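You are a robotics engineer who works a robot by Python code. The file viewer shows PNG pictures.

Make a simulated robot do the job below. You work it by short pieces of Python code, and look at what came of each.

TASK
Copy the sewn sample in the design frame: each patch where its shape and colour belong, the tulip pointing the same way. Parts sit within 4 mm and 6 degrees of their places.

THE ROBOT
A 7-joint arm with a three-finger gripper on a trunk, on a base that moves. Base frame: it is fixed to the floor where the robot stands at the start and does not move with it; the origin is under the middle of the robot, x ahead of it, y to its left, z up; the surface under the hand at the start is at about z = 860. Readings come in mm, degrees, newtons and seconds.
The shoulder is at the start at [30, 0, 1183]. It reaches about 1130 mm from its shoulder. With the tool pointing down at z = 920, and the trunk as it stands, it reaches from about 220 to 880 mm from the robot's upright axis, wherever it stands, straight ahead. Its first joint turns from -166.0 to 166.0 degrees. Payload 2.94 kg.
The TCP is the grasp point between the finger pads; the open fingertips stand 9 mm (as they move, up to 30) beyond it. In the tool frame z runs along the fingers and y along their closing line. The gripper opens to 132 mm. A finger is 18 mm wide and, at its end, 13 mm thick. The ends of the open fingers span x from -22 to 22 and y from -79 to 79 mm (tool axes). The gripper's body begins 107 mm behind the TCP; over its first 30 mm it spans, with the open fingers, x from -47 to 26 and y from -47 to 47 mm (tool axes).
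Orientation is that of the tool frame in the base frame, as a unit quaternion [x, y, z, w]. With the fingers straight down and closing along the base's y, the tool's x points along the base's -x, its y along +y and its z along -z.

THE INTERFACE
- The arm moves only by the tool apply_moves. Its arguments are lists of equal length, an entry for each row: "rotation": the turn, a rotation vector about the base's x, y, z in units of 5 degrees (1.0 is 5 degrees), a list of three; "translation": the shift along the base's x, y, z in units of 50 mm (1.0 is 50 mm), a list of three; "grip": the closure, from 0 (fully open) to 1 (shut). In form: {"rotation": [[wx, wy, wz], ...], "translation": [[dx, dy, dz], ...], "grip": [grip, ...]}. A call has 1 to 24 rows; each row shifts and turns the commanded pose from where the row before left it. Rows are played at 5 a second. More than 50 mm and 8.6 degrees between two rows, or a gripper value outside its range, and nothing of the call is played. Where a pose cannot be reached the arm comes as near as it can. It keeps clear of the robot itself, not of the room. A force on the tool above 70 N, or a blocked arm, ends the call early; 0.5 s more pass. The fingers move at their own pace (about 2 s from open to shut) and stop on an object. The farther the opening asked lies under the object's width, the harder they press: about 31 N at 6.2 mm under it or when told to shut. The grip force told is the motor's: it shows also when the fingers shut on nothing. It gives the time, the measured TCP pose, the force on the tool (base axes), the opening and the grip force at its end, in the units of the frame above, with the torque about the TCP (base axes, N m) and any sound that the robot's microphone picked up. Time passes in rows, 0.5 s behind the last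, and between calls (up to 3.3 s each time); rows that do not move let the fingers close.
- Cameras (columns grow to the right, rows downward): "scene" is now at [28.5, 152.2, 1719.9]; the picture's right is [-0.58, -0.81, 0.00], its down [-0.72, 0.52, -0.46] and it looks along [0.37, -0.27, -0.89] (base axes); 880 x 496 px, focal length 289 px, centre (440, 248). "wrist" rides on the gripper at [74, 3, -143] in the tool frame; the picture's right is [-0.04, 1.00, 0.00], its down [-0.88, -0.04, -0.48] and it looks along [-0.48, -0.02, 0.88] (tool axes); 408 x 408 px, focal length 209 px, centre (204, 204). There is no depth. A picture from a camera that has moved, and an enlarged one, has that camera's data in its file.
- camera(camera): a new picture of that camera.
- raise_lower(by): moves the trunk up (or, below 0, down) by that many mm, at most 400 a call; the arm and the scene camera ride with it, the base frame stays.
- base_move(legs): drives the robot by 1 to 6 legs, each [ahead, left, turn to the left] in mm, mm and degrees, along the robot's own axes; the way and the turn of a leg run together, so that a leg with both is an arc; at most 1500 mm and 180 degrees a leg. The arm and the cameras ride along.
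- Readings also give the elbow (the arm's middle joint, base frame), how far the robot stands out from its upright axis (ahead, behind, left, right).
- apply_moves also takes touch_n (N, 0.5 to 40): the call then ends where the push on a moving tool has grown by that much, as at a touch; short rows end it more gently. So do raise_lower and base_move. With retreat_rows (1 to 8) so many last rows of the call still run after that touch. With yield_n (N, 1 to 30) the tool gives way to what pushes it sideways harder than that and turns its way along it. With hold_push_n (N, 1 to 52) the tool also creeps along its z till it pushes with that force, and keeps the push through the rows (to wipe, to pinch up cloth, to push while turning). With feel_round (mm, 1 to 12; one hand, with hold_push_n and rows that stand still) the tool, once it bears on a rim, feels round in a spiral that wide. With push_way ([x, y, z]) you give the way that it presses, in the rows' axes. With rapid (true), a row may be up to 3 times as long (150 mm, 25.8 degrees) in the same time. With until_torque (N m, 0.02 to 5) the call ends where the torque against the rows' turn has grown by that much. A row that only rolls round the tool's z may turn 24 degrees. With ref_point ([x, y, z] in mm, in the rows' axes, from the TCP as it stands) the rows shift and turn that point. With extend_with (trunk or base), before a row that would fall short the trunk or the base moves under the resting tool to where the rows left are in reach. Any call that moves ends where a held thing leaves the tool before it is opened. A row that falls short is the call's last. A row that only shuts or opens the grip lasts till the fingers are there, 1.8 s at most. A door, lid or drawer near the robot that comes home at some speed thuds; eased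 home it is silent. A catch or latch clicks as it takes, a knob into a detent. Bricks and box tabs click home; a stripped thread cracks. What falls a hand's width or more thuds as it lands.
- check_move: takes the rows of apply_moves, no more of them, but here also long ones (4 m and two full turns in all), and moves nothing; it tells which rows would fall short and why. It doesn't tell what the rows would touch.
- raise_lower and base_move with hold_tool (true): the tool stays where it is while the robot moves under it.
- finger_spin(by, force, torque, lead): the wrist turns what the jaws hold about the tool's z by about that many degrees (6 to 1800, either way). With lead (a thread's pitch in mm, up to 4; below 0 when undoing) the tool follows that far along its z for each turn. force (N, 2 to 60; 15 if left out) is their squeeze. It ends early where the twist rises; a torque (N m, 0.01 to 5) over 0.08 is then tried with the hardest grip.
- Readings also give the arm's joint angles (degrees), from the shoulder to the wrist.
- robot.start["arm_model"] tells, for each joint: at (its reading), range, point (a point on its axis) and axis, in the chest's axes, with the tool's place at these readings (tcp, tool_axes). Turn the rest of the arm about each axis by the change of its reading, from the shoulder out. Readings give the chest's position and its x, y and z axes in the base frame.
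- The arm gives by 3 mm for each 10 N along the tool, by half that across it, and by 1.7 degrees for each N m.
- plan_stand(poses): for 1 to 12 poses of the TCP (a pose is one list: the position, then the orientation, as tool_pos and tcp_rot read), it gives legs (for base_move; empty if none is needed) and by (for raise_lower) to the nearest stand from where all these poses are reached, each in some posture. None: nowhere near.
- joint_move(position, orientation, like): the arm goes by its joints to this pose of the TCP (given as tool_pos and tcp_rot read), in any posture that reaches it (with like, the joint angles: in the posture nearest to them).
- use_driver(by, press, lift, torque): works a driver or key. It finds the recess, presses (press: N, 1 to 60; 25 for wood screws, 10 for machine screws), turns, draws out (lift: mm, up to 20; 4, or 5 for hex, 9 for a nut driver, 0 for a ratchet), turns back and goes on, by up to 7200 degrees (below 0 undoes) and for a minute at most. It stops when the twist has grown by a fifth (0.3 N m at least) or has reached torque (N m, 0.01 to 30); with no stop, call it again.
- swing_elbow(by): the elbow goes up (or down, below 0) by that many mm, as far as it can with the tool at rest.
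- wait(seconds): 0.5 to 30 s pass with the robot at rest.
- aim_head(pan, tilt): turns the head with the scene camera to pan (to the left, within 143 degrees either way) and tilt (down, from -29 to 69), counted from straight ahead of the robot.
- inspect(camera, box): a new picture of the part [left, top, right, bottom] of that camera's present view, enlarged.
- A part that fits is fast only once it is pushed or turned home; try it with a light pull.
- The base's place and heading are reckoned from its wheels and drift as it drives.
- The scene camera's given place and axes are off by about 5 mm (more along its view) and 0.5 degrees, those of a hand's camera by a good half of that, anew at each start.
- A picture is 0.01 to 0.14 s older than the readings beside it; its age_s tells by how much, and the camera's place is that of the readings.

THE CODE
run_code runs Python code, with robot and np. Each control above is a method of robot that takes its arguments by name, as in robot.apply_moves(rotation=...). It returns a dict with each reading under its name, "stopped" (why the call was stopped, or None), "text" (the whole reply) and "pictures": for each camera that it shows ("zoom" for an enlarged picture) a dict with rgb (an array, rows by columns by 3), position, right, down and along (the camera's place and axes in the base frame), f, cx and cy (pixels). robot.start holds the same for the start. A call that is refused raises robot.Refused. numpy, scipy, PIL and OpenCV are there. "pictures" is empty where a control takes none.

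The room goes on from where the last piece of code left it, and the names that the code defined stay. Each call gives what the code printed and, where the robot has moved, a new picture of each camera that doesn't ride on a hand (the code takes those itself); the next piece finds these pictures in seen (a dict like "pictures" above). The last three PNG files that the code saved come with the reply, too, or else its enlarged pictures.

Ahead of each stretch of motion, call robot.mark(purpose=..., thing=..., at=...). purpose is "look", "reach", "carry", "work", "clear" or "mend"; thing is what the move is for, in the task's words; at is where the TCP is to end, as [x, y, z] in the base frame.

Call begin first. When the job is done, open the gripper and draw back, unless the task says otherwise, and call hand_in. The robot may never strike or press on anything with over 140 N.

Request:
begin()

```text
The code runs in /workdir/runs/start0.
clock: 0.0
tool_pos: [482.9, -118.1, 1135.9]
tcp_rot: [0.001, 1.0, 0.0, 0.0]
wrist_force: [0.9, -0.5, -0.5]
wrist_torque: [-0.01, -0.02, 0.02]
gripper_width: 132.0
finger_force: 0.2
joint angles: [14.7, -2.4, 20.8, 105.9, 0.0, 55.5, -14.8]
elbow: [129.2, -26.1, 1601.5]
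trunk travel left (down, up): [-246.0, 294.0]
robot x, y, heading: [-0.1, 1.2, -0.1]
stands out: [543.0, 270.0, 270.0, 270.0]
chest position: [4.2, 0.7, 1181.2]
chest axes: [[1.0, 0.0, -0.0033], [0.0, 1.0, -0.0002], [0.0033, 0.0002, 1.0]]
head pan, tilt: [-35.8, 62.7]
at 0 s; pictures: scene
```

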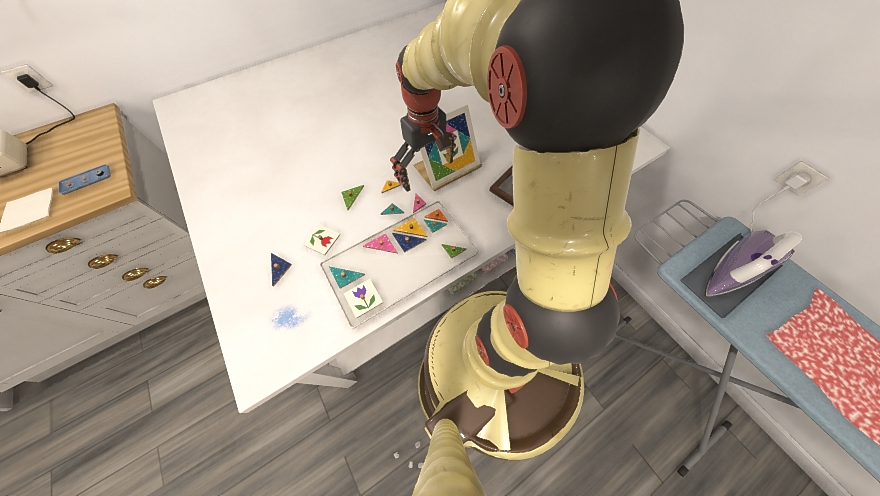

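```python
from PIL import Image
import json
def sv(p,name,scale=1):
    im=Image.fromarray(p['rgb'])
    if scale!=1: im=im.resize((int(im.width*scale),int(im.height*scale)),Image.LANCZOS)
    im.save(name)
print(robot.start.keys())
print(robot.start['arm_model'])
r=robot.camera(camera='wrist'); w0=r['pictures']['wrist']; sv(w0,'w0.png',2)
print({k:v for k,v in w0.items() if k!='rgb'})
r=robot.inspect(camera='scene',box=[255,165,495,335]); z1=r['pictures']['zoom']; sv(z1,'z1.png')
print({k:v for k,v in z1.items() if k!='rgb'}, z1['rgb'].shape)
r=robot.inspect(camera='scene',box=[400,95,540,215]); z2=r['pictures']['zoom']; sv(z2,'z2.png')
```

```text
dict_keys(['stopped', 'text', 'clock', 'tool_pos', 'tcp_rot', 'wrist_force', 'wrist_torque', 'gripper_width', 'finger_force', 'joint angles', 'elbow', 'trunk travel left (down, up)', 'robot x, y, heading', 'stands out', 'chest position', 'chest axes', 'head pan, tilt', 'pictures', 'arm_model'])
{'at': [14.75, -2.42, 20.83, 105.92, 0.04, 55.54, -14.77], 'range': [[-164.0, 164.0], [-84.0, 118.0], [-26.0, 95.0], [2.0, 147.0], [-164.0, 164.0], [-115.0, 115.0], [-172.0, 172.0]], 'point': [[26.7, -0.2, -176.8], [26.1, -0.2, 1.2], [16.2, 2.1, 224.5], [122.0, -25.9, 423.9], [250.3, -59.7, 384.1], [475.0, -118.6, 226.6], [475.4, -118.6, 156.6]], 'axis': [[0.0033, 0.0002, -1.0], [0.2545, 0.9671, 0.001], [0.2545, 0.9671, 0.001], [0.2545, 0.9671, 0.001], [0.8005, -0.2101, -0.5614], [0.2549, 0.967, 0.0016], [0.0057, 0.0001, -1.0]], 'slides': [False, False, False, False, False, False, False], 'tcp': [476.5, -118.6, -41.4], 'tool_axes': [[-1.0, -0.0001, -0.0057], [-0.0001, 1.0, 0.0001], [0.0057, 0.0001, -1.0]]}
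{'position': array([ 410.4, -115.3, 1278.7]), 'right': array([0.0436, 0.9991, 0.001 ]), 'down': array([ 0.8788, -0.0388,  0.4755]), 'along': array([ 0.475 , -0.0199, -0.8798]), 'f': 209.3, 'cx': 204.0, 'cy': 204.0, 'age_s': 0.036}
{'position': array([  28.5,  152.2, 1719.9]), 'right': array([-0.5848, -0.8112,  0.0021]), 'down': array([-0.7223,  0.5196, -0.4565]), 'along': array([ 0.3692, -0.2685, -0.8897]), 'f': 844.1, 'cx': 629.6, 'cy': 242.2, 'age_s': 0.048} (496, 880, 3)
at 0 s; pictures: w0.png, z1.png, z2.png
```

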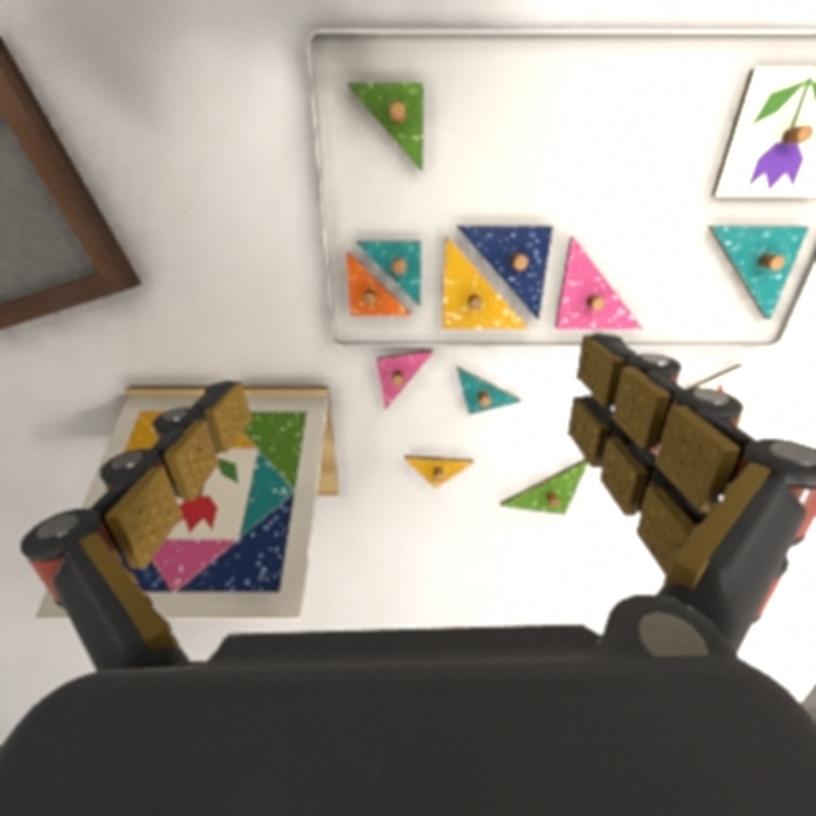

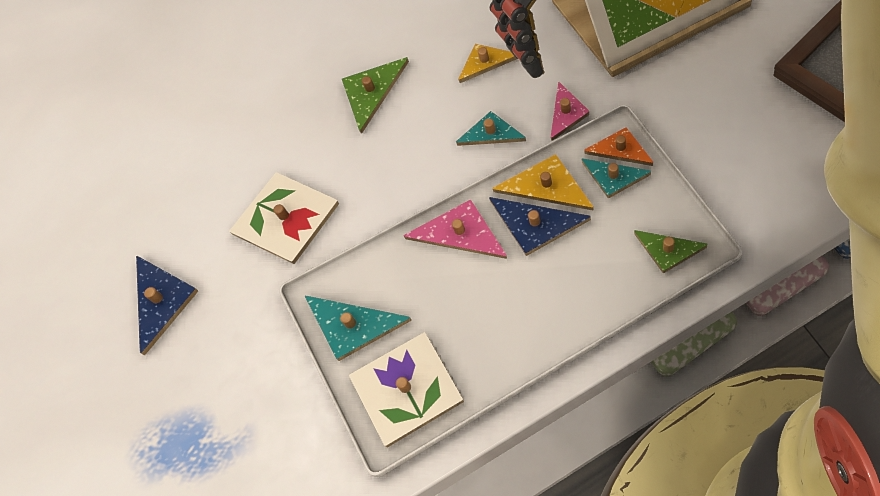

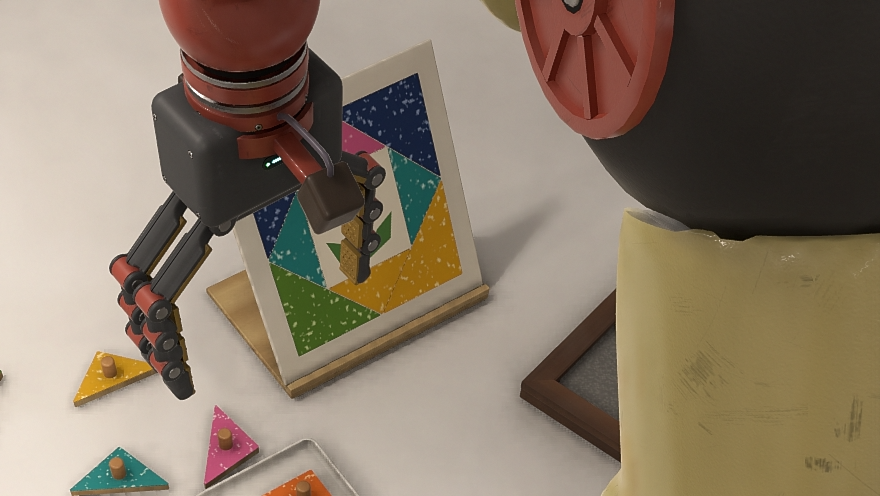

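```python
import cv2
def ray(p,u,v):
    d=np.array(p['along'])+np.array(p['right'])*(u-p['cx'])/p['f']+np.array(p['down'])*(v-p['cy'])/p['f']
    return np.array(p['position'],float),d/np.linalg.norm(d)
def onz(p,u,v,z):
    o,d=ray(p,u,v); return o+d*(z-o[2])/d[2]
def proj(p,X):
    X=np.asarray(X,float)-np.array(p['position'])
    a=X@np.array(p['along'])
    return np.stack([p['cx']+p['f']*(X@np.array(p['right']))/a,p['cy']+p['f']*(X@np.array(p['down']))/a],-1)
def tri(obs):
    A=np.zeros((3,3));b=np.zeros(3)
    for p,u,v in obs:
        o,d=ray(p,u,v);M=np.eye(3)-np.outer(d,d);A+=M;b+=M@o
    X=np.linalg.solve(A,b)
    return X,[np.round(proj(p,X)-[u,v],1) for p,u,v in obs]
np.set_printoptions(precision=2,suppress=True)
for n,a,b in [('green s',(398,111),(669,243)),('teal s tray',(399,266),(613,169)),('navy tray',(521,261),(533,216)),('yellow L',(475,301),(546,177)),('pink L',(596,302),(458,225)),('teal L',(774,261),(347,318)),('pink s',(398,377),(566,103)),('teal s',(485,398),(489,123)),('yel s',(438,471),(482,51)),('green L',(554,498),(368,81))]:
    print(n,tri([(w0,a[0]/2,a[1]/2),(z1,*b)]))
print('frame corner',tri([(w0,139/2,284/2),(z2,521,386)]))
r=robot.inspect(camera='wrist',box=[0,170,190,330]); z3=r['pictures']['zoom']; sv(z3,'z3.png',2)
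r=robot.inspect(camera='wrist',box=[0,0,180,180]); z4=r['pictures']['zoom']; sv(z4,'z4.png',2)
r=robot.inspect(camera='scene',box=[410,100,500,195]); z5=r['pictures']['zoom']; sv(z5,'z5.png',1.5)
print(z3['rgb'].shape)
```

```text
green s (array([ 355.94, -128.64,  878.67]), [array([-5.3, -3.9]), array([-8.5,  0.6])])
teal s tray (array([ 470.15, -132.93,  886.22]), [array([-4.1, -3.7]), array([-8.1, -1.3])])
navy tray (array([468.77, -24.14, 894.21]), [array([-2.9, -4.1]), array([-7.2, -3. ])])
yellow L (array([501.29, -63.37, 897.17]), [array([-2.8, -3.9]), array([-6.9, -3. ])])
pink L (array([507.52,  48.23, 895.13]), [array([-2. , -3.9]), array([-6. , -3.9])])
teal L (array([479.49, 198.97, 893.59]), [array([-1.6, -3.6]), array([-5.4, -3.9])])
pink s (array([ 567.65, -136.26,  908.42]), [array([-2.5, -3.8]), array([-6.6, -3.6])])
teal s (array([595.05, -49.62, 908.63]), [array([-1.3, -3.3]), array([-4.5, -4. ])])
yel s (array([675.46, -95.53, 923.03]), [array([-0.2, -1.4]), array([-1.4, -2.1])])
green L (array([725.68,  34.78, 912.21]), [array([-0.1, -1.7]), array([-1.6, -2.9])])
frame corner (array([ 492.85, -411.46,  831.35]), [array([-5.2,  0.6]), array([-7.5,  7.2])])
(408, 408, 3)
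at 0 s; pictures: z3.png, z4.png, z5.png
```

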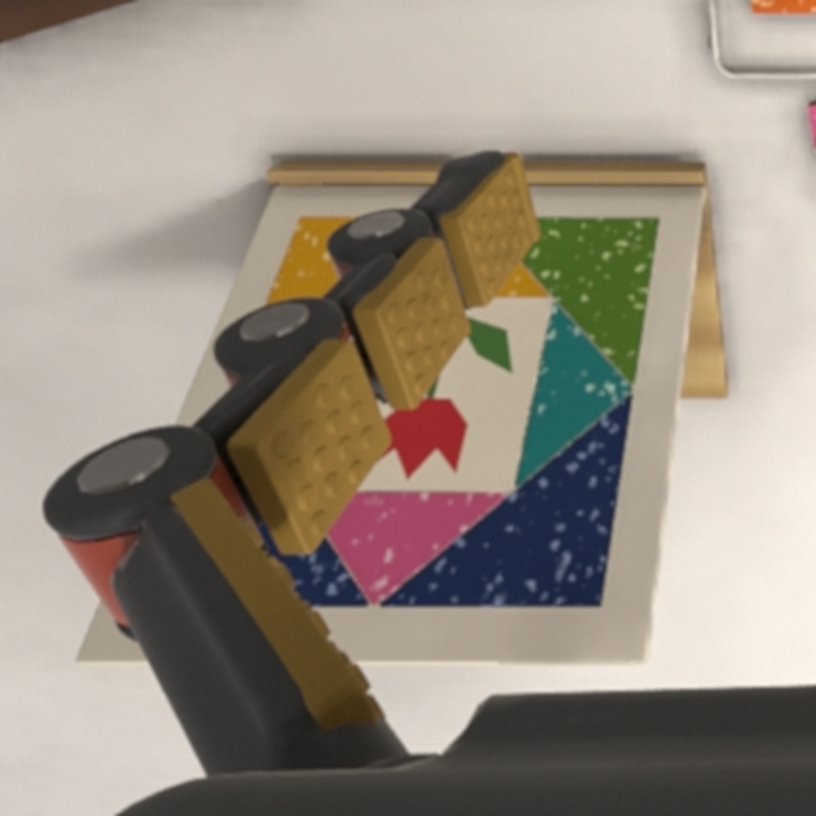

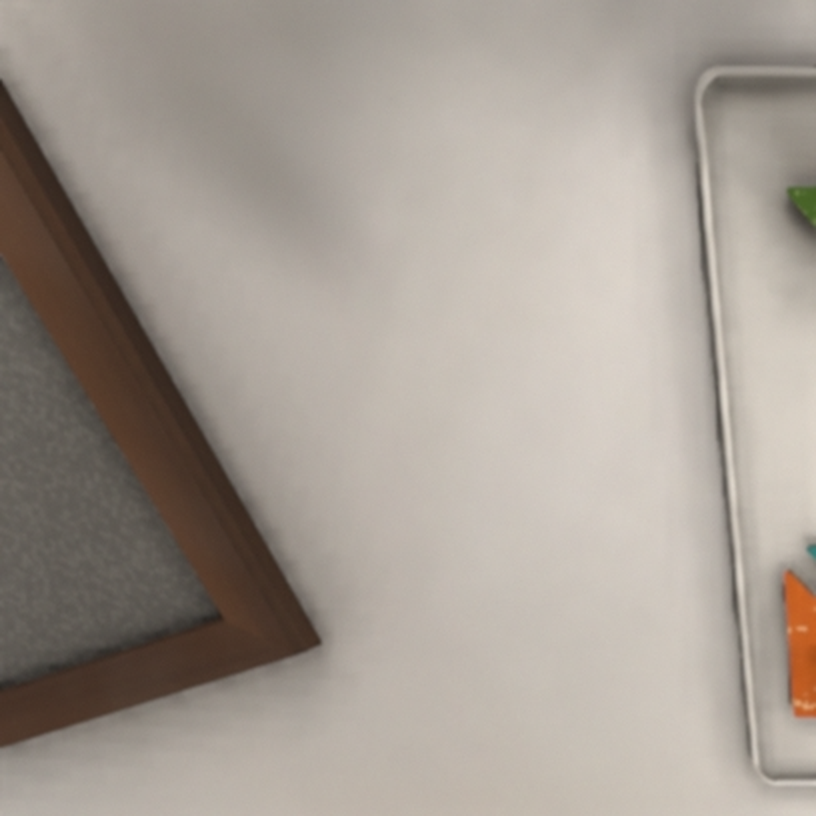

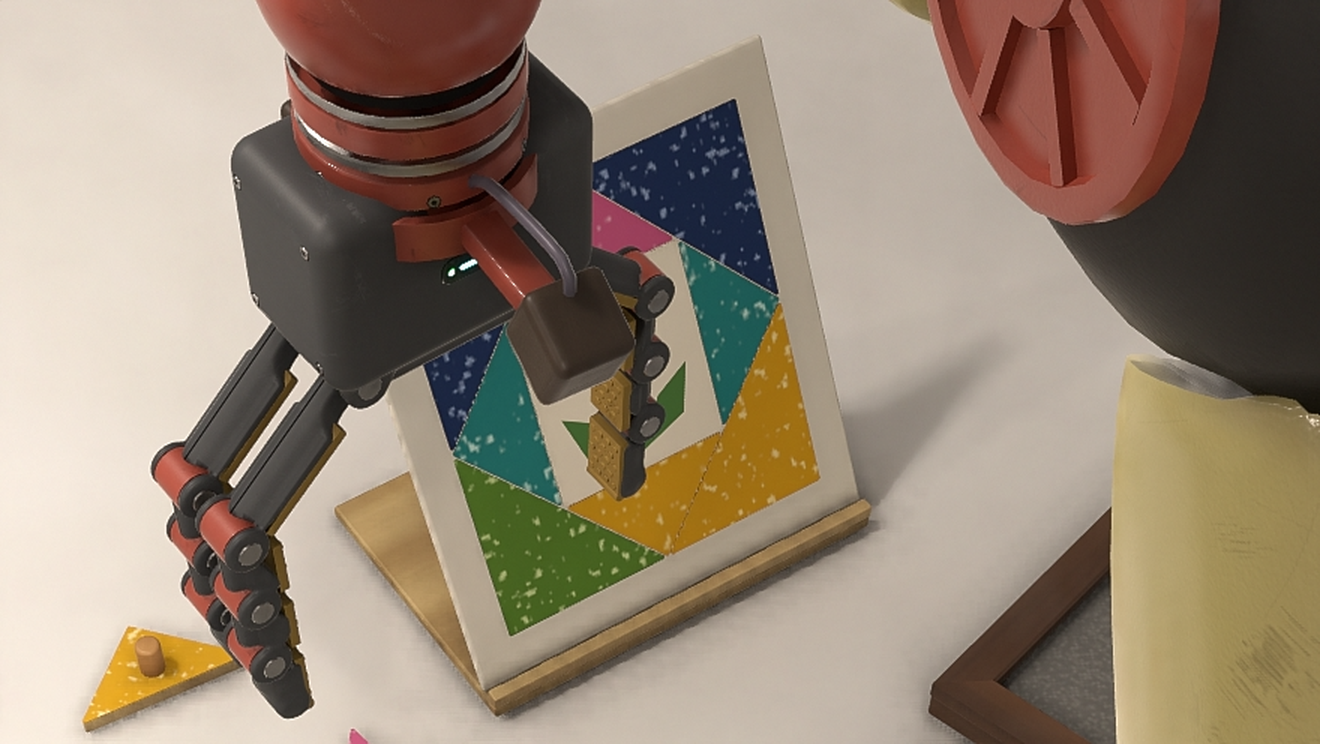

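```python
kn=[('green s',(398,111),(669,243)),('teal s tray',(399,266),(613,169)),('navy tray',(521,261),(533,216)),('yellow L',(475,301),(546,177)),('pink L',(596,302),(458,225)),('teal L',(774,261),(347,318)),('pink s',(398,377),(566,103)),('teal s',(485,398),(489,123)),('yel s',(438,471),(482,51)),('green L',(554,498),(368,81))]
for n,a,b in kn:
    A=onz(w0,a[0]/2,a[1]/2,880);B=onz(z1,*b,880);print(n,A,B,A-B)
def rect(p,x0,x1,y0,y1,z,s=2,grid=50):
    # top-down: up=+x, left=+y
    H=int((x1-x0)*s);W=int((y1-y0)*s)
    yy,xx=np.meshgrid(y1-(np.arange(W)+.5)/s,x1-(np.arange(H)+.5)/s)
    uv=proj(p,np.stack([xx,yy,np.full_like(xx,z)],-1)).astype(np.float32)-0.5
    im=cv2.remap(p['rgb'],uv[...,0],uv[...,1],cv2.INTER_CUBIC)
    if grid:
        for x in np.arange(np.ceil(x0/grid)*grid,x1,grid):
            for y in np.arange(np.ceil(y0/grid)*grid,y1,grid):
                cv2.drawMarker(im,(int((y1-y)*s),int((x1-x)*s)),(255,0,0),cv2.MARKER_CROSS,7,1)
            cv2.putText(im,str(int(x)),(2,int((x1-x)*s)+4),0,0.4,(255,0,0),1)
        for y in np.arange(np.ceil(y0/grid)*grid,y1,grid):
            cv2.putText(im,str(int(y)),(int((y1-y)*s)-12,12),0,0.4,(255,0,0),1)
    return im
s0=robot.start['pictures']['scene']
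r=robot.inspect(camera='scene',box=[255,120,555,335]); z6=r['pictures']['zoom']
Image.fromarray(rect(z6,250,850,-600,450,866,1.2)).save('a.png')
Image.fromarray(rect(w0,250,850,-600,450,866,1.2)).save('b.png')
```

```text
green s [ 361.41 -120.62  880.  ] [ 350.5  -136.44  880.  ] [10.91 15.82 -0.  ]
teal s tray [ 477.78 -126.11  880.  ] [ 466.49 -141.82  880.  ] [11.29 15.71 -0.  ]
navy tray [478.28 -14.94 880.  ] [468.26 -31.74 880.  ] [10.01 16.8   0.  ]
yellow L [512.88 -55.59 880.  ] [503.08 -72.15 880.  ] [ 9.8  16.56 -0.  ]
pink L [518.89  59.63 880.  ] [507.94  43.33 880.  ] [10.95 16.3   0.  ]
teal L [488.36 215.31 880.  ] [479.5  197.06 880.  ] [ 8.87 18.25  0.  ]
pink s [ 588.56 -133.12  880.  ] [ 577.43 -149.98  880.  ] [11.13 16.86  0.  ]
teal s [617.15 -41.55 880.  ] [606.97 -58.14 880.  ] [10.18 16.59  0.  ]
yel s [711.53 -92.67 880.  ] [ 706.55 -108.69  880.  ] [ 4.98 16.01 -0.  ]
green L [758.79  48.97 880.  ] [748.36  30.55 880.  ] [10.44 18.42  0.  ]
at 0 s; pictures: a.png, b.png
```

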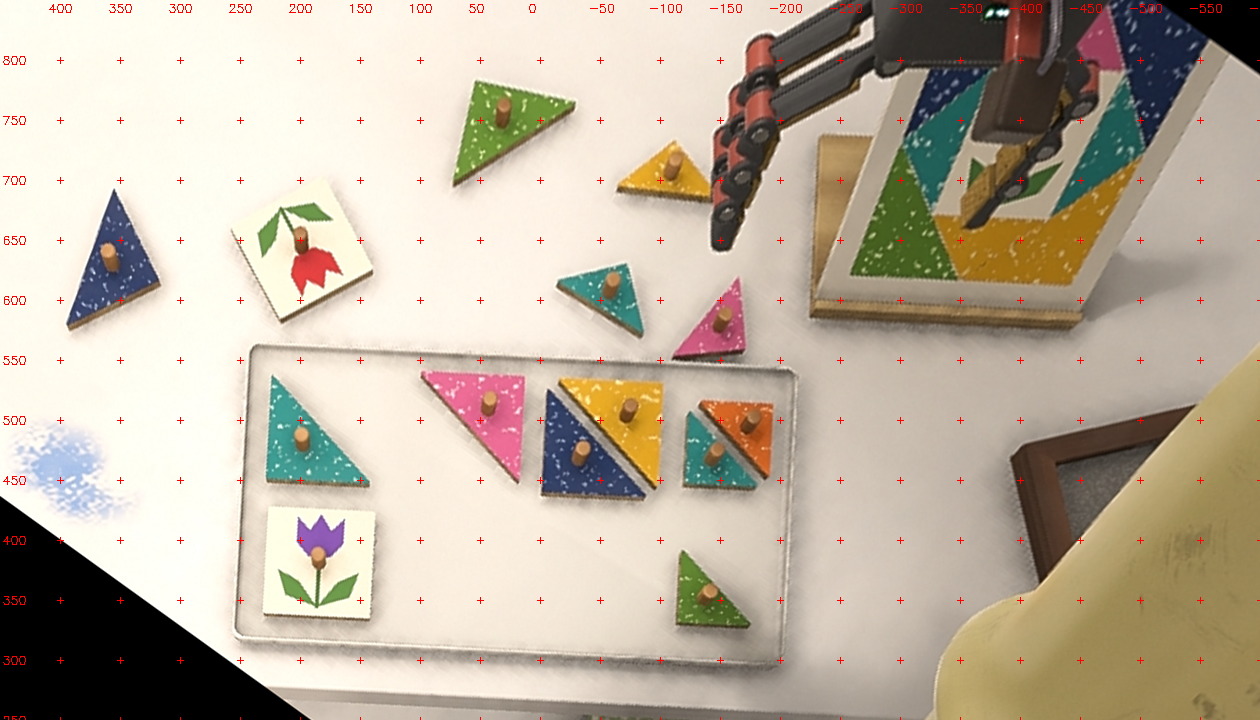

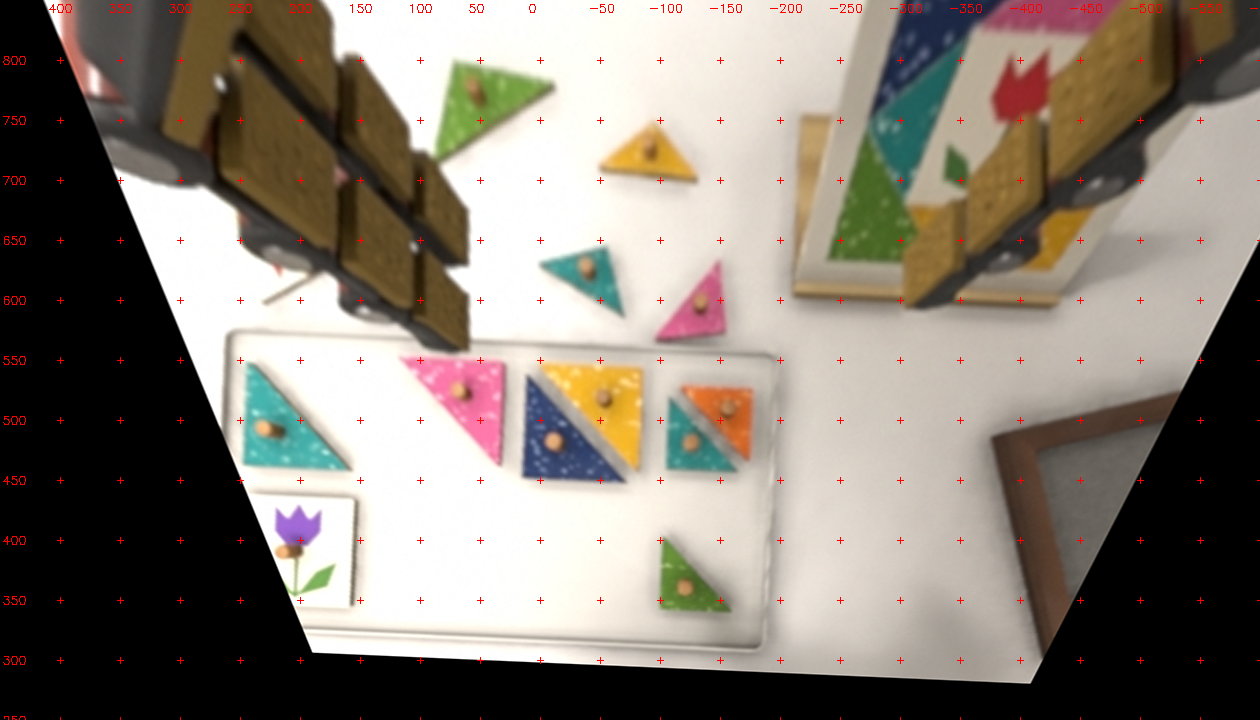

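```python
from scipy.spatial.transform import Rotation as Rot
state=dict(robot.start)
def snap(cam,box=None):
    r=robot.camera(camera=cam) if box is None else robot.inspect(camera=cam,box=[int(round(b)) for b in box])
    p=dict(r['pictures'][cam if box is None else 'zoom']); p['cam']=cam
    for k in ('position','right','down','along'): p[k]=np.array(p[k],float)
    p['tool_pos']=np.array(r.get('tool_pos',state['tool_pos']),float); p['tcp_rot']=np.array(r.get('tcp_rot',state['tcp_rot']),float)
    return p
print(robot.camera(camera='wrist').keys(), robot.camera(camera='wrist')['text'])
def zoom_at(cam,full,X,half):
    uv=proj(full,X); H,W=full['rgb'].shape[:2]
    hw=half*W/H
    u=np.clip(uv[0],hw,W-hw);v=np.clip(uv[1],half,H-half)
    return snap(cam,[u-hw,v-half,u+hw,v+half])
S={}
for n,X in dict(navyA=(630,357),tulip=(645,197),tray=(485,-70),green=(752,30),smalls=(630,-100),trayL=(440,180),frame=(470,-420)).items():
    S[n]=zoom_at('scene',s0,[*X,866],41)
Wz={}
for n,(X,h) in dict(tray=((500,-35),45),trayS=((490,-135),34),green=((760,50),34),smalls=((640,-85),45),greenS=((360,-120),34),tealL=((490,210),34),pinkL=((520,60),34)).items():
    Wz[n]=zoom_at('wrist',w0,[*X,866],h)
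Image.fromarray(np.vstack([np.hstack([S['navyA']['rgb'],S['tulip']['rgb']]),np.hstack([S['tray']['rgb'],S['smalls']['rgb']])])).save('a.png')
Image.fromarray(np.vstack([np.hstack([Wz[k]['rgb'] for k in ('tray','trayS','green')]),np.hstack([Wz[k]['rgb'] for k in ('smalls','greenS','tealL')])])).save('b.png')
```

```text
dict_keys(['stopped', 'text', 'taken', 'pictures']) taken
at 0 s; pictures: a.png, b.png
```

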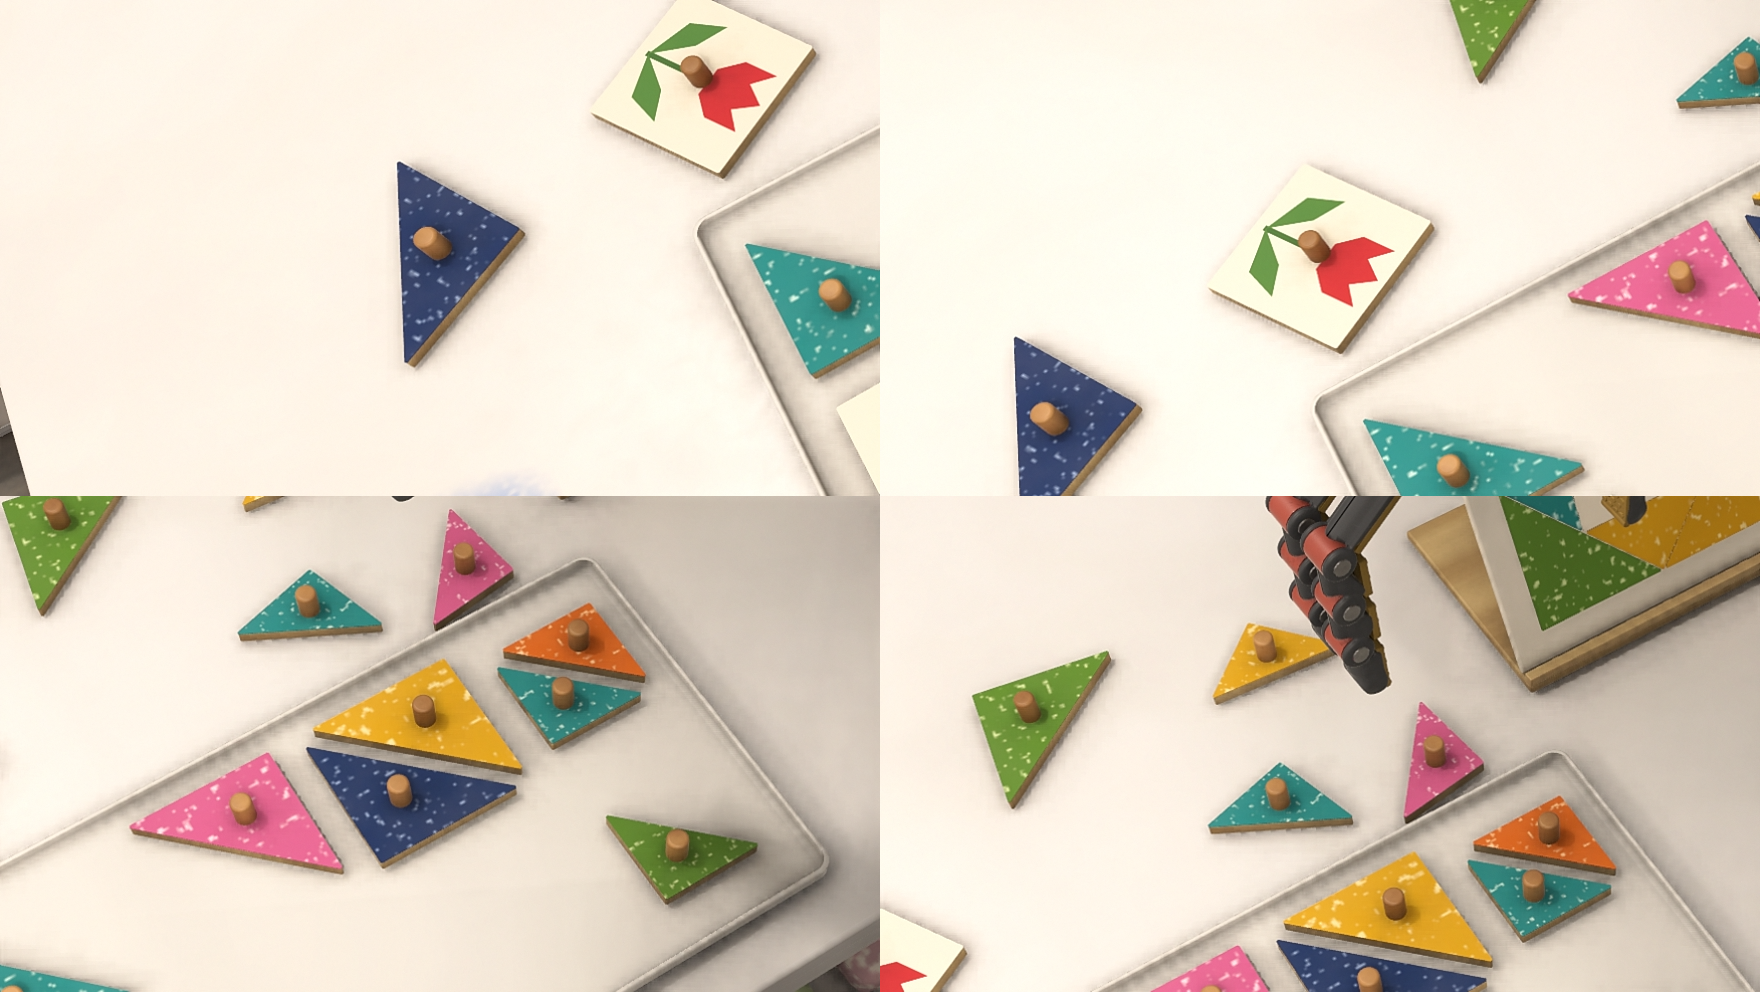

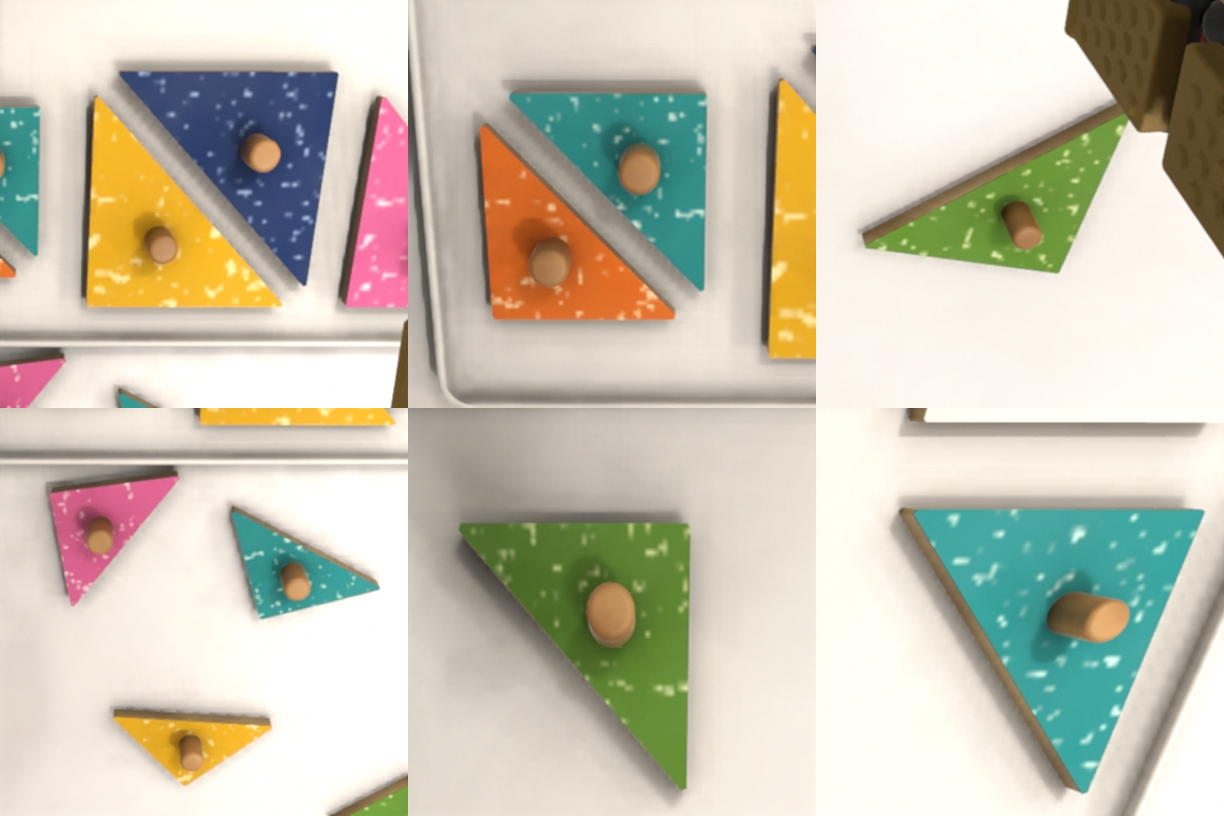

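```python
from scipy.optimize import least_squares
from scipy.ndimage import map_coordinates, gaussian_filter1d
def R2(t): t=np.radians(t); return np.array([[np.cos(t),-np.sin(t)],[np.sin(t),np.cos(t)]])
SZ=dict(L=87.,S=60.5,Q=88.)
def local(kind,size=None):
    L=SZ[kind] if size is None else size
    if kind in 'QF': return np.array([[1,1],[-1,1],[-1,-1],[1,-1]])*L/2
    h=L/np.sqrt(2)
    return np.array([[2*h/3,0],[-h/3,h],[-h/3,-h]])   # ccw, right-angle corner on +x
def poly(kind,pose,size=None): return local(kind,size)@R2(pose[2]).T+np.array(pose[:2])
def samp(p,X):
    uv=proj(p,X)-0.5; H,W=p['rgb'].shape[:2]
    ok=(uv[...,0]>1)&(uv[...,0]<W-2)&(uv[...,1]>1)&(uv[...,1]<H-2)
    if 'fl' not in p: p['fl']=p['rgb'].astype(np.float32)
    c=np.stack([map_coordinates(p['fl'][...,k],[uv[...,1],uv[...,0]],order=1,mode='nearest') for k in range(3)],-1)
    return c,ok
def z3d(P,z): P=np.asarray(P,float); return np.concatenate([P,np.full(P.shape[:-1]+(1,),z)],-1)
def coarse(p,kind,xy,z):
    s=3;h=85
    im=rect(p,xy[0]-h,xy[0]+h,xy[1]-h,xy[1]+h,z,s,0)
    lab=cv2.cvtColor(im,cv2.COLOR_RGB2LAB).astype(float)
    yy,xx=np.mgrid[:im.shape[0],:im.shape[1]]; rr=np.hypot(yy-h*s,xx-h*s)/s
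    c=np.median(lab[(rr>9)&(rr<16)],0)
    m=(np.linalg.norm((lab-c)*[0.3,1,1],axis=-1)<15).astype(np.uint8)
    m=cv2.morphologyEx(m,cv2.MORPH_OPEN,np.ones((2,2)))
    n,l=cv2.connectedComponents(m); k=np.bincount(l[(rr<18)&(l>0)]).argmax()
    pts=np.stack([xx[l==k],yy[l==k]],-1).astype(np.float32)
    a,T=cv2.minEnclosingTriangle(cv2.convexHull(pts)); T=T[:,0]
    T=np.stack([xy[0]+h-(T[:,1]+.5)/s,xy[1]+h-(T[:,0]+.5)/s],-1); C=T.mean(0)
    i=np.argmin(np.linalg.norm(T-C,axis=1)); d=T[i]-C
    return np.array([*C,np.degrees(np.arctan2(d[1],d[0]))])
def edges(p,P,z,w=2.5,step=1.0,end=4,tol=28,only=None):
    out=[]
    ts=np.arange(-w,w+.01,.05)
    for e in range(len(P)):
        if only is not None and e not in only: continue
        a,b=P[e],P[(e+1)%len(P)];Ln=np.linalg.norm(b-a);t=(b-a)/Ln;n=np.array([t[1],-t[0]])
        ss=np.arange(end,Ln-end,step)
        G=a+ss[:,None,None]*t+ts[None,:,None]*n
        c,ok=samp(p,z3d(G,z)); ok=ok.all(1)
        if ok.sum()<6: continue
        m=(a+b)/2; dn=proj(p,z3d(m+n,z))-proj(p,z3d(m,z)); dt=proj(p,z3d(m+t,z))-proj(p,z3d(m,z)); dt/=np.linalg.norm(dt)
        pxmm=abs(dn[0]*dt[1]-dn[1]*dt[0])
        C=P.mean(0); ring=C+np.concatenate([(P[k]+(P[(k+1)%len(P)]-P[k])*np.linspace(0,1,30)[:,None]-C)*.82 for k in range(len(P))])
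        cin=np.median(c[ok,:8].reshape(-1,3),0)
        k=max(3,int(2.2/pxmm/.05)); pts=[]
        for i in np.where(ok)[0]:
            if np.linalg.norm(c[i,:8].mean(0)-cin)>tol: continue
            d=np.linalg.norm(c[i]-c[i,:8].mean(0),axis=-1)
            j=np.argmax(d>tol)
            if j==0 or j+3>=len(ts): continue
            top=d[j:j+k].max(); j2=np.argmax(d>top/2)
            pts.append((ss[i],ts[j2]-.025))
        if len(pts)<6: continue
        pts=np.array(pts); best=None; rs=np.random.RandomState(0); th=max(.15,.35/pxmm)
        for _ in range(150):
            i,j=rs.choice(len(pts),2,replace=False)
            if abs(pts[i,0]-pts[j,0])<4: continue
            sl=(pts[j,1]-pts[i,1])/(pts[j,0]-pts[i,0])
            inl=abs(pts[:,1]-pts[i,1]-sl*(pts[:,0]-pts[i,0]))<th
            if best is None or inl.sum()>best.sum(): best=inl
        if best is None or best.sum()<6: continue
        q=pts[best]; out.append((e,proj(p,z3d(a+q[:,:1]*t+q[:,1:]*n,z))))
    return out
def back(p,uv,z):
    d=p['along']+p['right']*((uv[:,:1]-p['cx'])/p['f'])+p['down']*((uv[:,1:]-p['cy'])/p['f'])
    return (p['position']+d*((z-p['position'][2])/d[:,2:]))[:,:2]
def eres(P,e,Q):
    a,b=P[e],P[(e+1)%len(P)];t=(b-a)/np.linalg.norm(b-a); return (Q-a)@np.array([t[1],-t[0]])
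def fit(p,kind,pose,z,free=True,w=2.5,only=None,it=2):
    x=np.array([*pose[:3],SZ[kind]])
    for i in range(it):
        E=edges(p,poly(kind,x,x[3]),z,w=w if i==0 else 2,only=only)
        Q=[(e,back(p,uv,z)) for e,uv in E]; x0=x.copy()
        f=lambda x:np.concatenate([eres(poly(kind,x,x[3]),e,q) for e,q in Q]+[[(x[3]-SZ[kind])*(0.01 if free else 100)],(x[:3]-x0[:3])*.01])
        r=least_squares(f,x); x=r.x
    return x,E,np.sqrt(np.mean(r.fun**2))
for p in (w0,s0):
    for k in ('position','right','down','along'): p[k]=np.array(p[k],float)
KIND=dict(navyA='L',navyB='L',yelL='L',green='L',pinkL='L',tealL='L',pinkS='S',tealA='S',tealB='S',yelS='S',greenS='S',orange='S',tulip='Q',purple='Q')
OBS=[]
for n,k,xy in [('navyA','navyA',(630,355)),('navyB','tray',(468,-32)),('yelL','tray',(504,-72)),('green','green',(752,31)),('pinkL','tray',(510,43)),('tealL','trayL',(478,198)),('pinkS','smalls',(578,-148)),('tealA','smalls',(606,-57)),('tealB','tray',(466,-141)),('yelS','smalls',(704,-107)),('greenS','tray',(352,-135)),('orange','tray',(494,-173))]:
    x,E,rms=fit(S[k],KIND[n],coarse(S[k],KIND[n],xy,866),866); print('S',n,x,[len(u) for e,u in E],round(rms,2)); OBS.append((n,S[k],E,x))
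for n,k,xy in [('navyB','tray',(480,-15)),('yelL','tray',(516,-56)),('green','green',(765,50)),('pinkL','pinkL',(521,60)),('tealL','tealL',(490,215)),('pinkS','smalls',(591,-134)),('tealA','smalls',(620,-41)),('tealB','trayS',(478,-126)),('yelS','smalls',(719,-92)),('greenS','greenS',(362,-120)),('orange','trayS',(507,-157))]:
    x,E,rms=fit(Wz[k],KIND[n],coarse(Wz[k],KIND[n],xy,866),866); print('W',n,x,[len(u) for e,u in E],round(rms,2)); OBS.append((n,Wz[k],E,x))
```

```text
S navyA [ 629.58  355.99 -108.97   87.51] [64, 106, 66] 0.09
S navyB [468.04 -32.49 132.26  88.73] [61, 111, 63] 0.11
S yelL [503.07 -71.99 -47.73  88.15] [66, 96, 66] 0.09
S green [748.85  31.79  32.51  87.52] [70, 100, 73] 0.14
S pinkL [508.8   43.23 -47.8   88.22] [69, 98, 72] 0.09
S tealL [479.32 197.53 132.12  88.01] [72, 105, 70] 0.09
S pinkS [ 577.99 -149.48 -129.87   61.79] [44, 67, 48] 0.09
S tealA [606.29 -57.82 -31.2   61.58] [44, 66, 43] 0.08
S tealB [ 467.07 -142.7   132.36   61.99] [42, 57, 40] 0.08
S yelS [ 704.83 -108.81   -6.86   61.37] [44, 60, 42] 0.08
S greenS [ 351.24 -136.92  132.35   62.15] [43, 39, 43] 0.08
S orange [ 493.99 -172.84  -47.62   61.96] [45, 70, 47] 0.08
W navyB [479.54 -15.54 132.45  88.82] [58, 106, 69] 0.06
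W yelL [515.41 -55.18 -47.55  88.47] [64, 89, 66] 0.06
W green [765.49  49.61  32.85  88.33] [70, 103, 72] 0.08
W pinkL [520.84  61.32 -47.53  89.25] [66, 96, 74] 0.04
W tealL [489.99 217.14 132.52  89.14] [70, 104, 66] 0.04
W pinkS [ 592.41 -133.44 -129.45   61.92] [45, 63, 46] 0.06
W tealA [620.93 -41.49 -31.2   61.3 ] [46, 63, 39] 0.06
W tealB [ 479.01 -126.08  132.44   62.08] [43, 60, 41] 0.04
W yelS [720.67 -91.85  -6.68  61.14] [42, 64, 51] 0.07
W greenS [ 362.02 -120.93  132.53   62.3 ] [40, 40, 44] 0.06
W orange [ 506.5  -156.23  -47.56   62.47] [43, 68, 48] 0.04
at 0 s; pictures: none, as the robot has not moved
```

```python
def crop(p,X,half,sc,lines=(),col=(255,0,0)):
    u,v=proj(p,X); u0,v0=int(u-half),int(v-half)
    M=np.array([[sc,0,-(u0-.5)*sc-.5],[0,sc,-(v0-.5)*sc-.5]],float)
    im=cv2.warpAffine(p['rgb'],M,(int(2*half*sc),int(2*half*sc)),flags=cv2.INTER_CUBIC)
    for Ls in lines:
        q=(proj(p,Ls)-[u0,v0])*sc-.5
        cv2.polylines(im,[np.round(q*16).astype(np.int32)],True,col,1,cv2.LINE_AA,4)
    return im
def circ(xy,r,z): a=np.linspace(0,2*np.pi,40); return np.stack([xy[0]+r*np.cos(a),xy[1]+r*np.sin(a),np.full(40,z)],-1)
ims=[]
for i in (0,5,2,16,12,14):
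    n,p,E,x=OBS[i];P=poly(KIND[n],x,x[3])
    ims.append(crop(p,[*x[:2],870],70,4,[circ(x,6.5,866),circ(x,6.5,884),z3d(P,866),z3d(P,860)]))
Image.fromarray(np.vstack([np.hstack(ims[:3]),np.hstack(ims[3:])])).save('a.png')
Wz['frame']=zoom_at('wrist',w0,[480,-400,866],34)
Image.fromarray(np.hstack([crop(S['frame'],[455,-425,866],100,4),cv2.resize(Wz['frame']['rgb'],(800,800),interpolation=cv2.INTER_CUBIC)])).save('b.png')
```

```text
at 0 s; pictures: a.png, b.png
```

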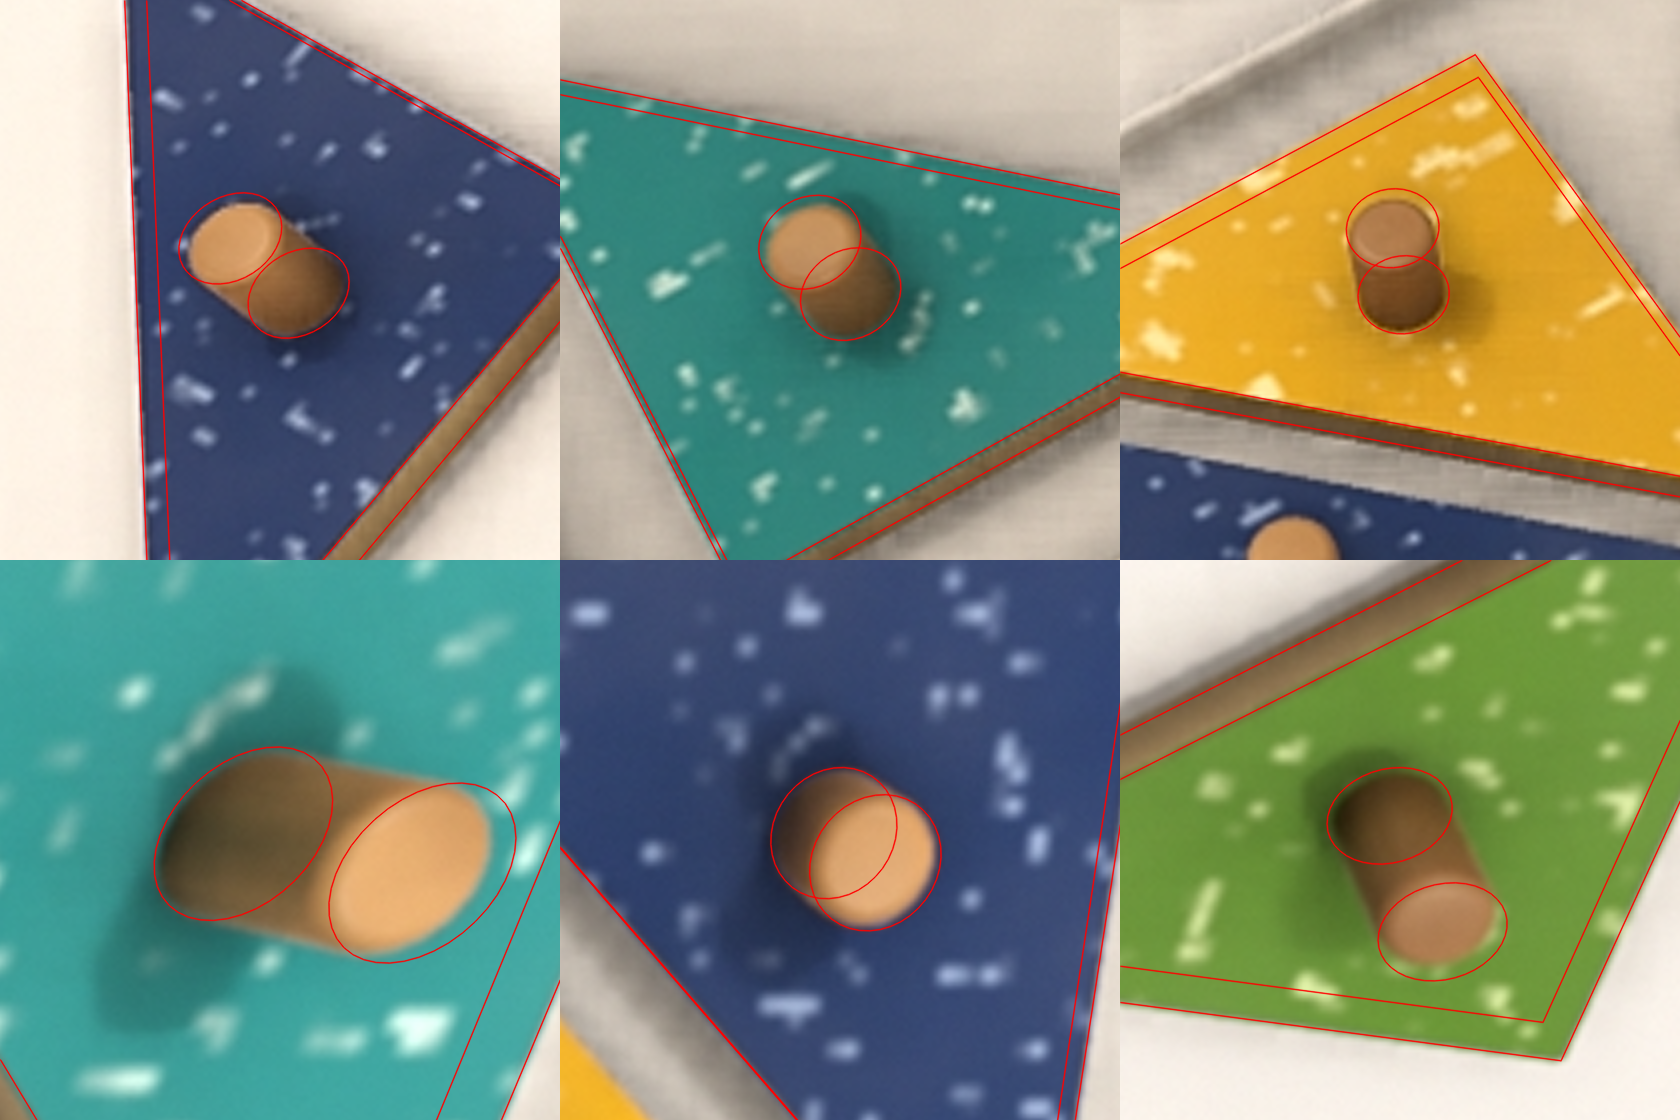

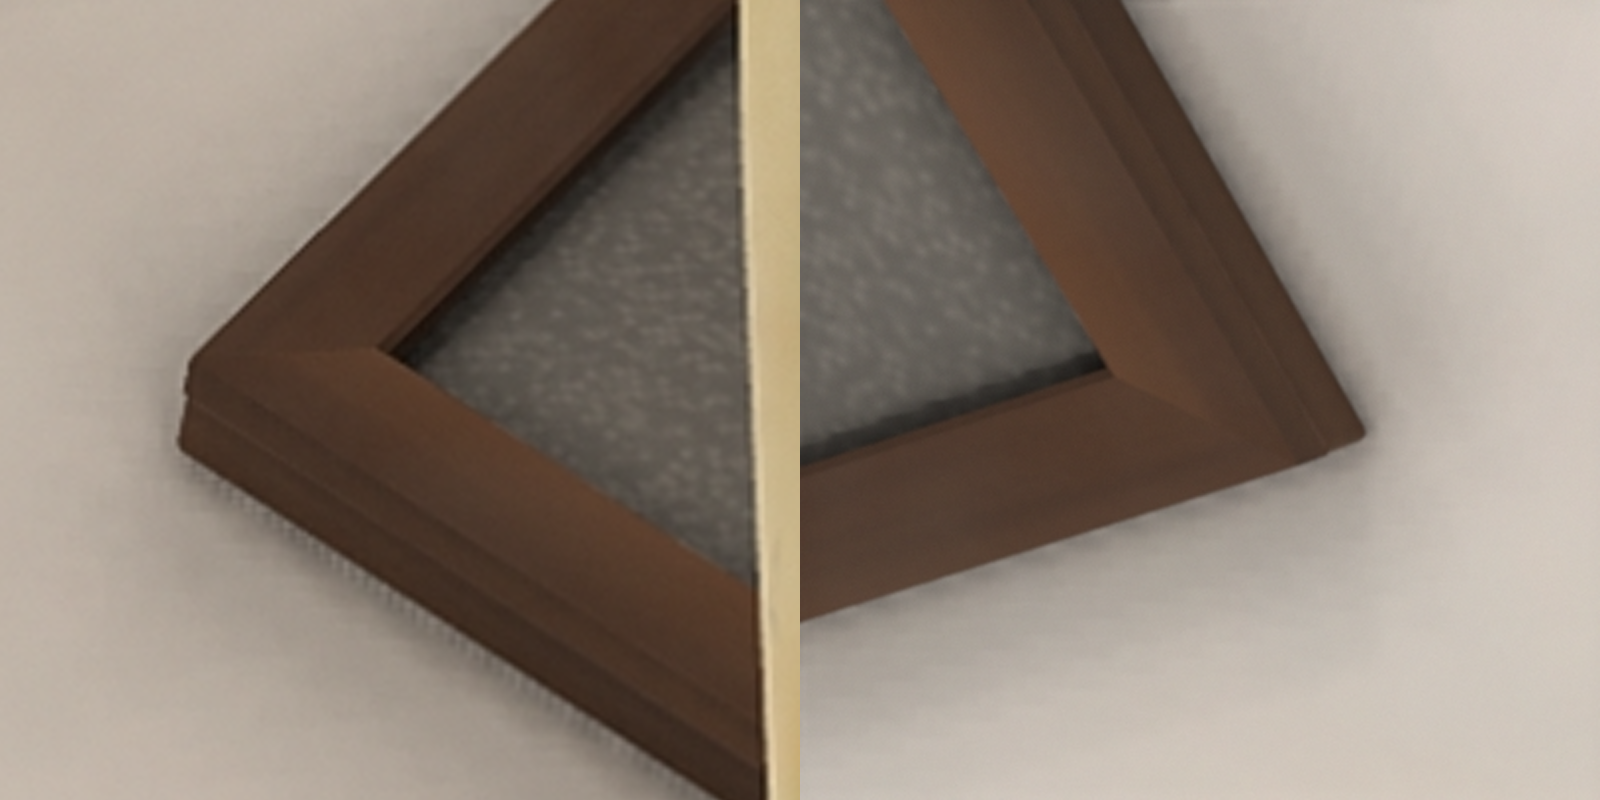

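```python
from scipy.interpolate import BSpline
R0=Rot.from_quat([0,1,0,0])
def Ryaw(psi): return Rot.from_euler('z',psi,degrees=True)*R0
def yaw_of(q):
    m=(Rot.from_quat(q)*R0.inv()).as_matrix(); return np.degrees(np.arctan2(m[1,0],m[0,0]))
def tilt_of(q): return np.degrees(Rot.from_quat(q).as_matrix()[:2,2])
cmd=dict(p=np.array(state['tool_pos'],float),psi=0.,g=0.)
def G(w): return float(np.clip(1-w/132,0,1))
def plan(pts,psi=None,g=None,v=42,wv=7.5,rot=(0,1),gat=0,nmin=2):
    C=np.array([cmd['p']]+[np.array(q,float) for q in pts]); k=min(2,len(C)-1)
    kn=np.r_[np.zeros(k),np.linspace(0,1,len(C)-k+1),np.ones(k)]
    D=BSpline(kn,C,k)(np.linspace(0,1,600)); s=np.r_[0,np.cumsum(np.linalg.norm(np.diff(D,axis=0),axis=1))]+np.arange(600)*1e-9
    psi=cmd['psi'] if psi is None else psi; g=cmd['g'] if g is None else g
    def prof(t,a=.2):
        t=np.clip(t,0,1); return np.where(t<a,t*t/(2*a),np.where(t>1-a,1-a-(1-t)**2/(2*a),t-a/2))/(1-a)
    for n in range(nmin,60):
        t=np.linspace(0,1,n+1); a=min(.3,2.0/n)
        P=np.stack([np.interp(prof(t,a)*s[-1],s,D[:,i]) for i in range(3)],-1)
        Y=cmd['psi']+(psi-cmd['psi'])*prof((t-rot[0])/(rot[1]-rot[0]),a*.7)
        if np.linalg.norm(np.diff(P,axis=0),axis=1).max()<=v and abs(np.diff(Y)).max()<=wv: break
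    rows=dict(translation=(np.diff(P,axis=0)/50).tolist(),rotation=[[0,0,float(d/5)] for d in np.diff(Y)],grip=[float(g if i>=gat else cmd['g']) for i in range(n)])
    return rows,P,Y
def show(r):
    print('stop',r['stopped'],'| t',r['clock'],'pos',r['tool_pos'],'cmd',cmd['p'],'yaw %.2f/%.2f'%(yaw_of(r['tcp_rot']),cmd['psi']),'tilt',tilt_of(r['tcp_rot']),'F',r['wrist_force'],'T',r['wrist_torque'],'w',r['gripper_width'],'ff',r['finger_force'],'J',r['joint angles'])
    if 'sound' in r['text'] or 'heard' in r['text'] or r['stopped']: print(r['text'])
def go(pts,psi=None,g=None,kw={},**k):
    global state
    rows,P,Y=plan(pts,psi,g,**k); assert len(rows['grip'])<=24,len(rows['grip'])
    r=robot.apply_moves(**rows,**kw); state=r
    cmd.update(p=P[-1],psi=Y[-1],g=rows['grip'][-1])
    if r['stopped']: cmd['p']=np.array(r['tool_pos'],float)
    show(r); return r
rows,P,Y=plan([(610,280,1090),(639,372,985)],-19,G(34)); print(len(P)); print(robot.check_move(**rows)['text'])
robot.mark(purpose='reach',thing='large navy triangle patch on the table',at=[639,372,900])
r=go([(610,280,1090),(639,372,985)],-19,G(34)); print(r['text'], r['pictures'].keys())
w1=snap('wrist'); sv(w1,'a.png',2.5)
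```

```text
16
every row is in reach
stop None | t 4.2 pos [642.3, 372.8, 986.1] cmd [639. 372. 985.] yaw -19.11/-19.00 tilt [-0.23  0.04] F [0.4, 0.0, 0.4] T [-0.01, 0.01, 0.01] w 34.5 ff 0.1 J [-31.3, 37.2, 17.9, 68.7, 0.0, 56.0, 50.4]
clock: 4.2
tool_pos: [642.3, 372.8, 986.1]
tcp_rot: [0.166, 0.986, 0.0, -0.002]
wrist_force: [0.4, 0.0, 0.4]
wrist_torque: [-0.01, 0.01, 0.01]
gripper_width: 34.5
finger_force: 0.1
joint angles: [-31.3, 37.2, 17.9, 68.7, 0.0, 56.0, 50.4]
elbow: [319.9, 176.1, 1455.0]
joints allow a turn about the tool's z of: [120.0, -220.0]
trunk travel left (down, up): [-246.0, 294.0]
robot x, y, heading: [-0.1, 1.2, -0.1]
stands out: [706.0, 270.0, 434.0, 270.0]
chest position: [5.5, 3.3, 1181.1]
chest axes: [[1.0, 0.0, -0.0053], [0.0, 1.0, -0.0038], [0.0053, 0.0038, 1.0]]
head pan, tilt: [-35.8, 62.7] dict_keys([])
at 4 s; pictures: scene, a.png
```

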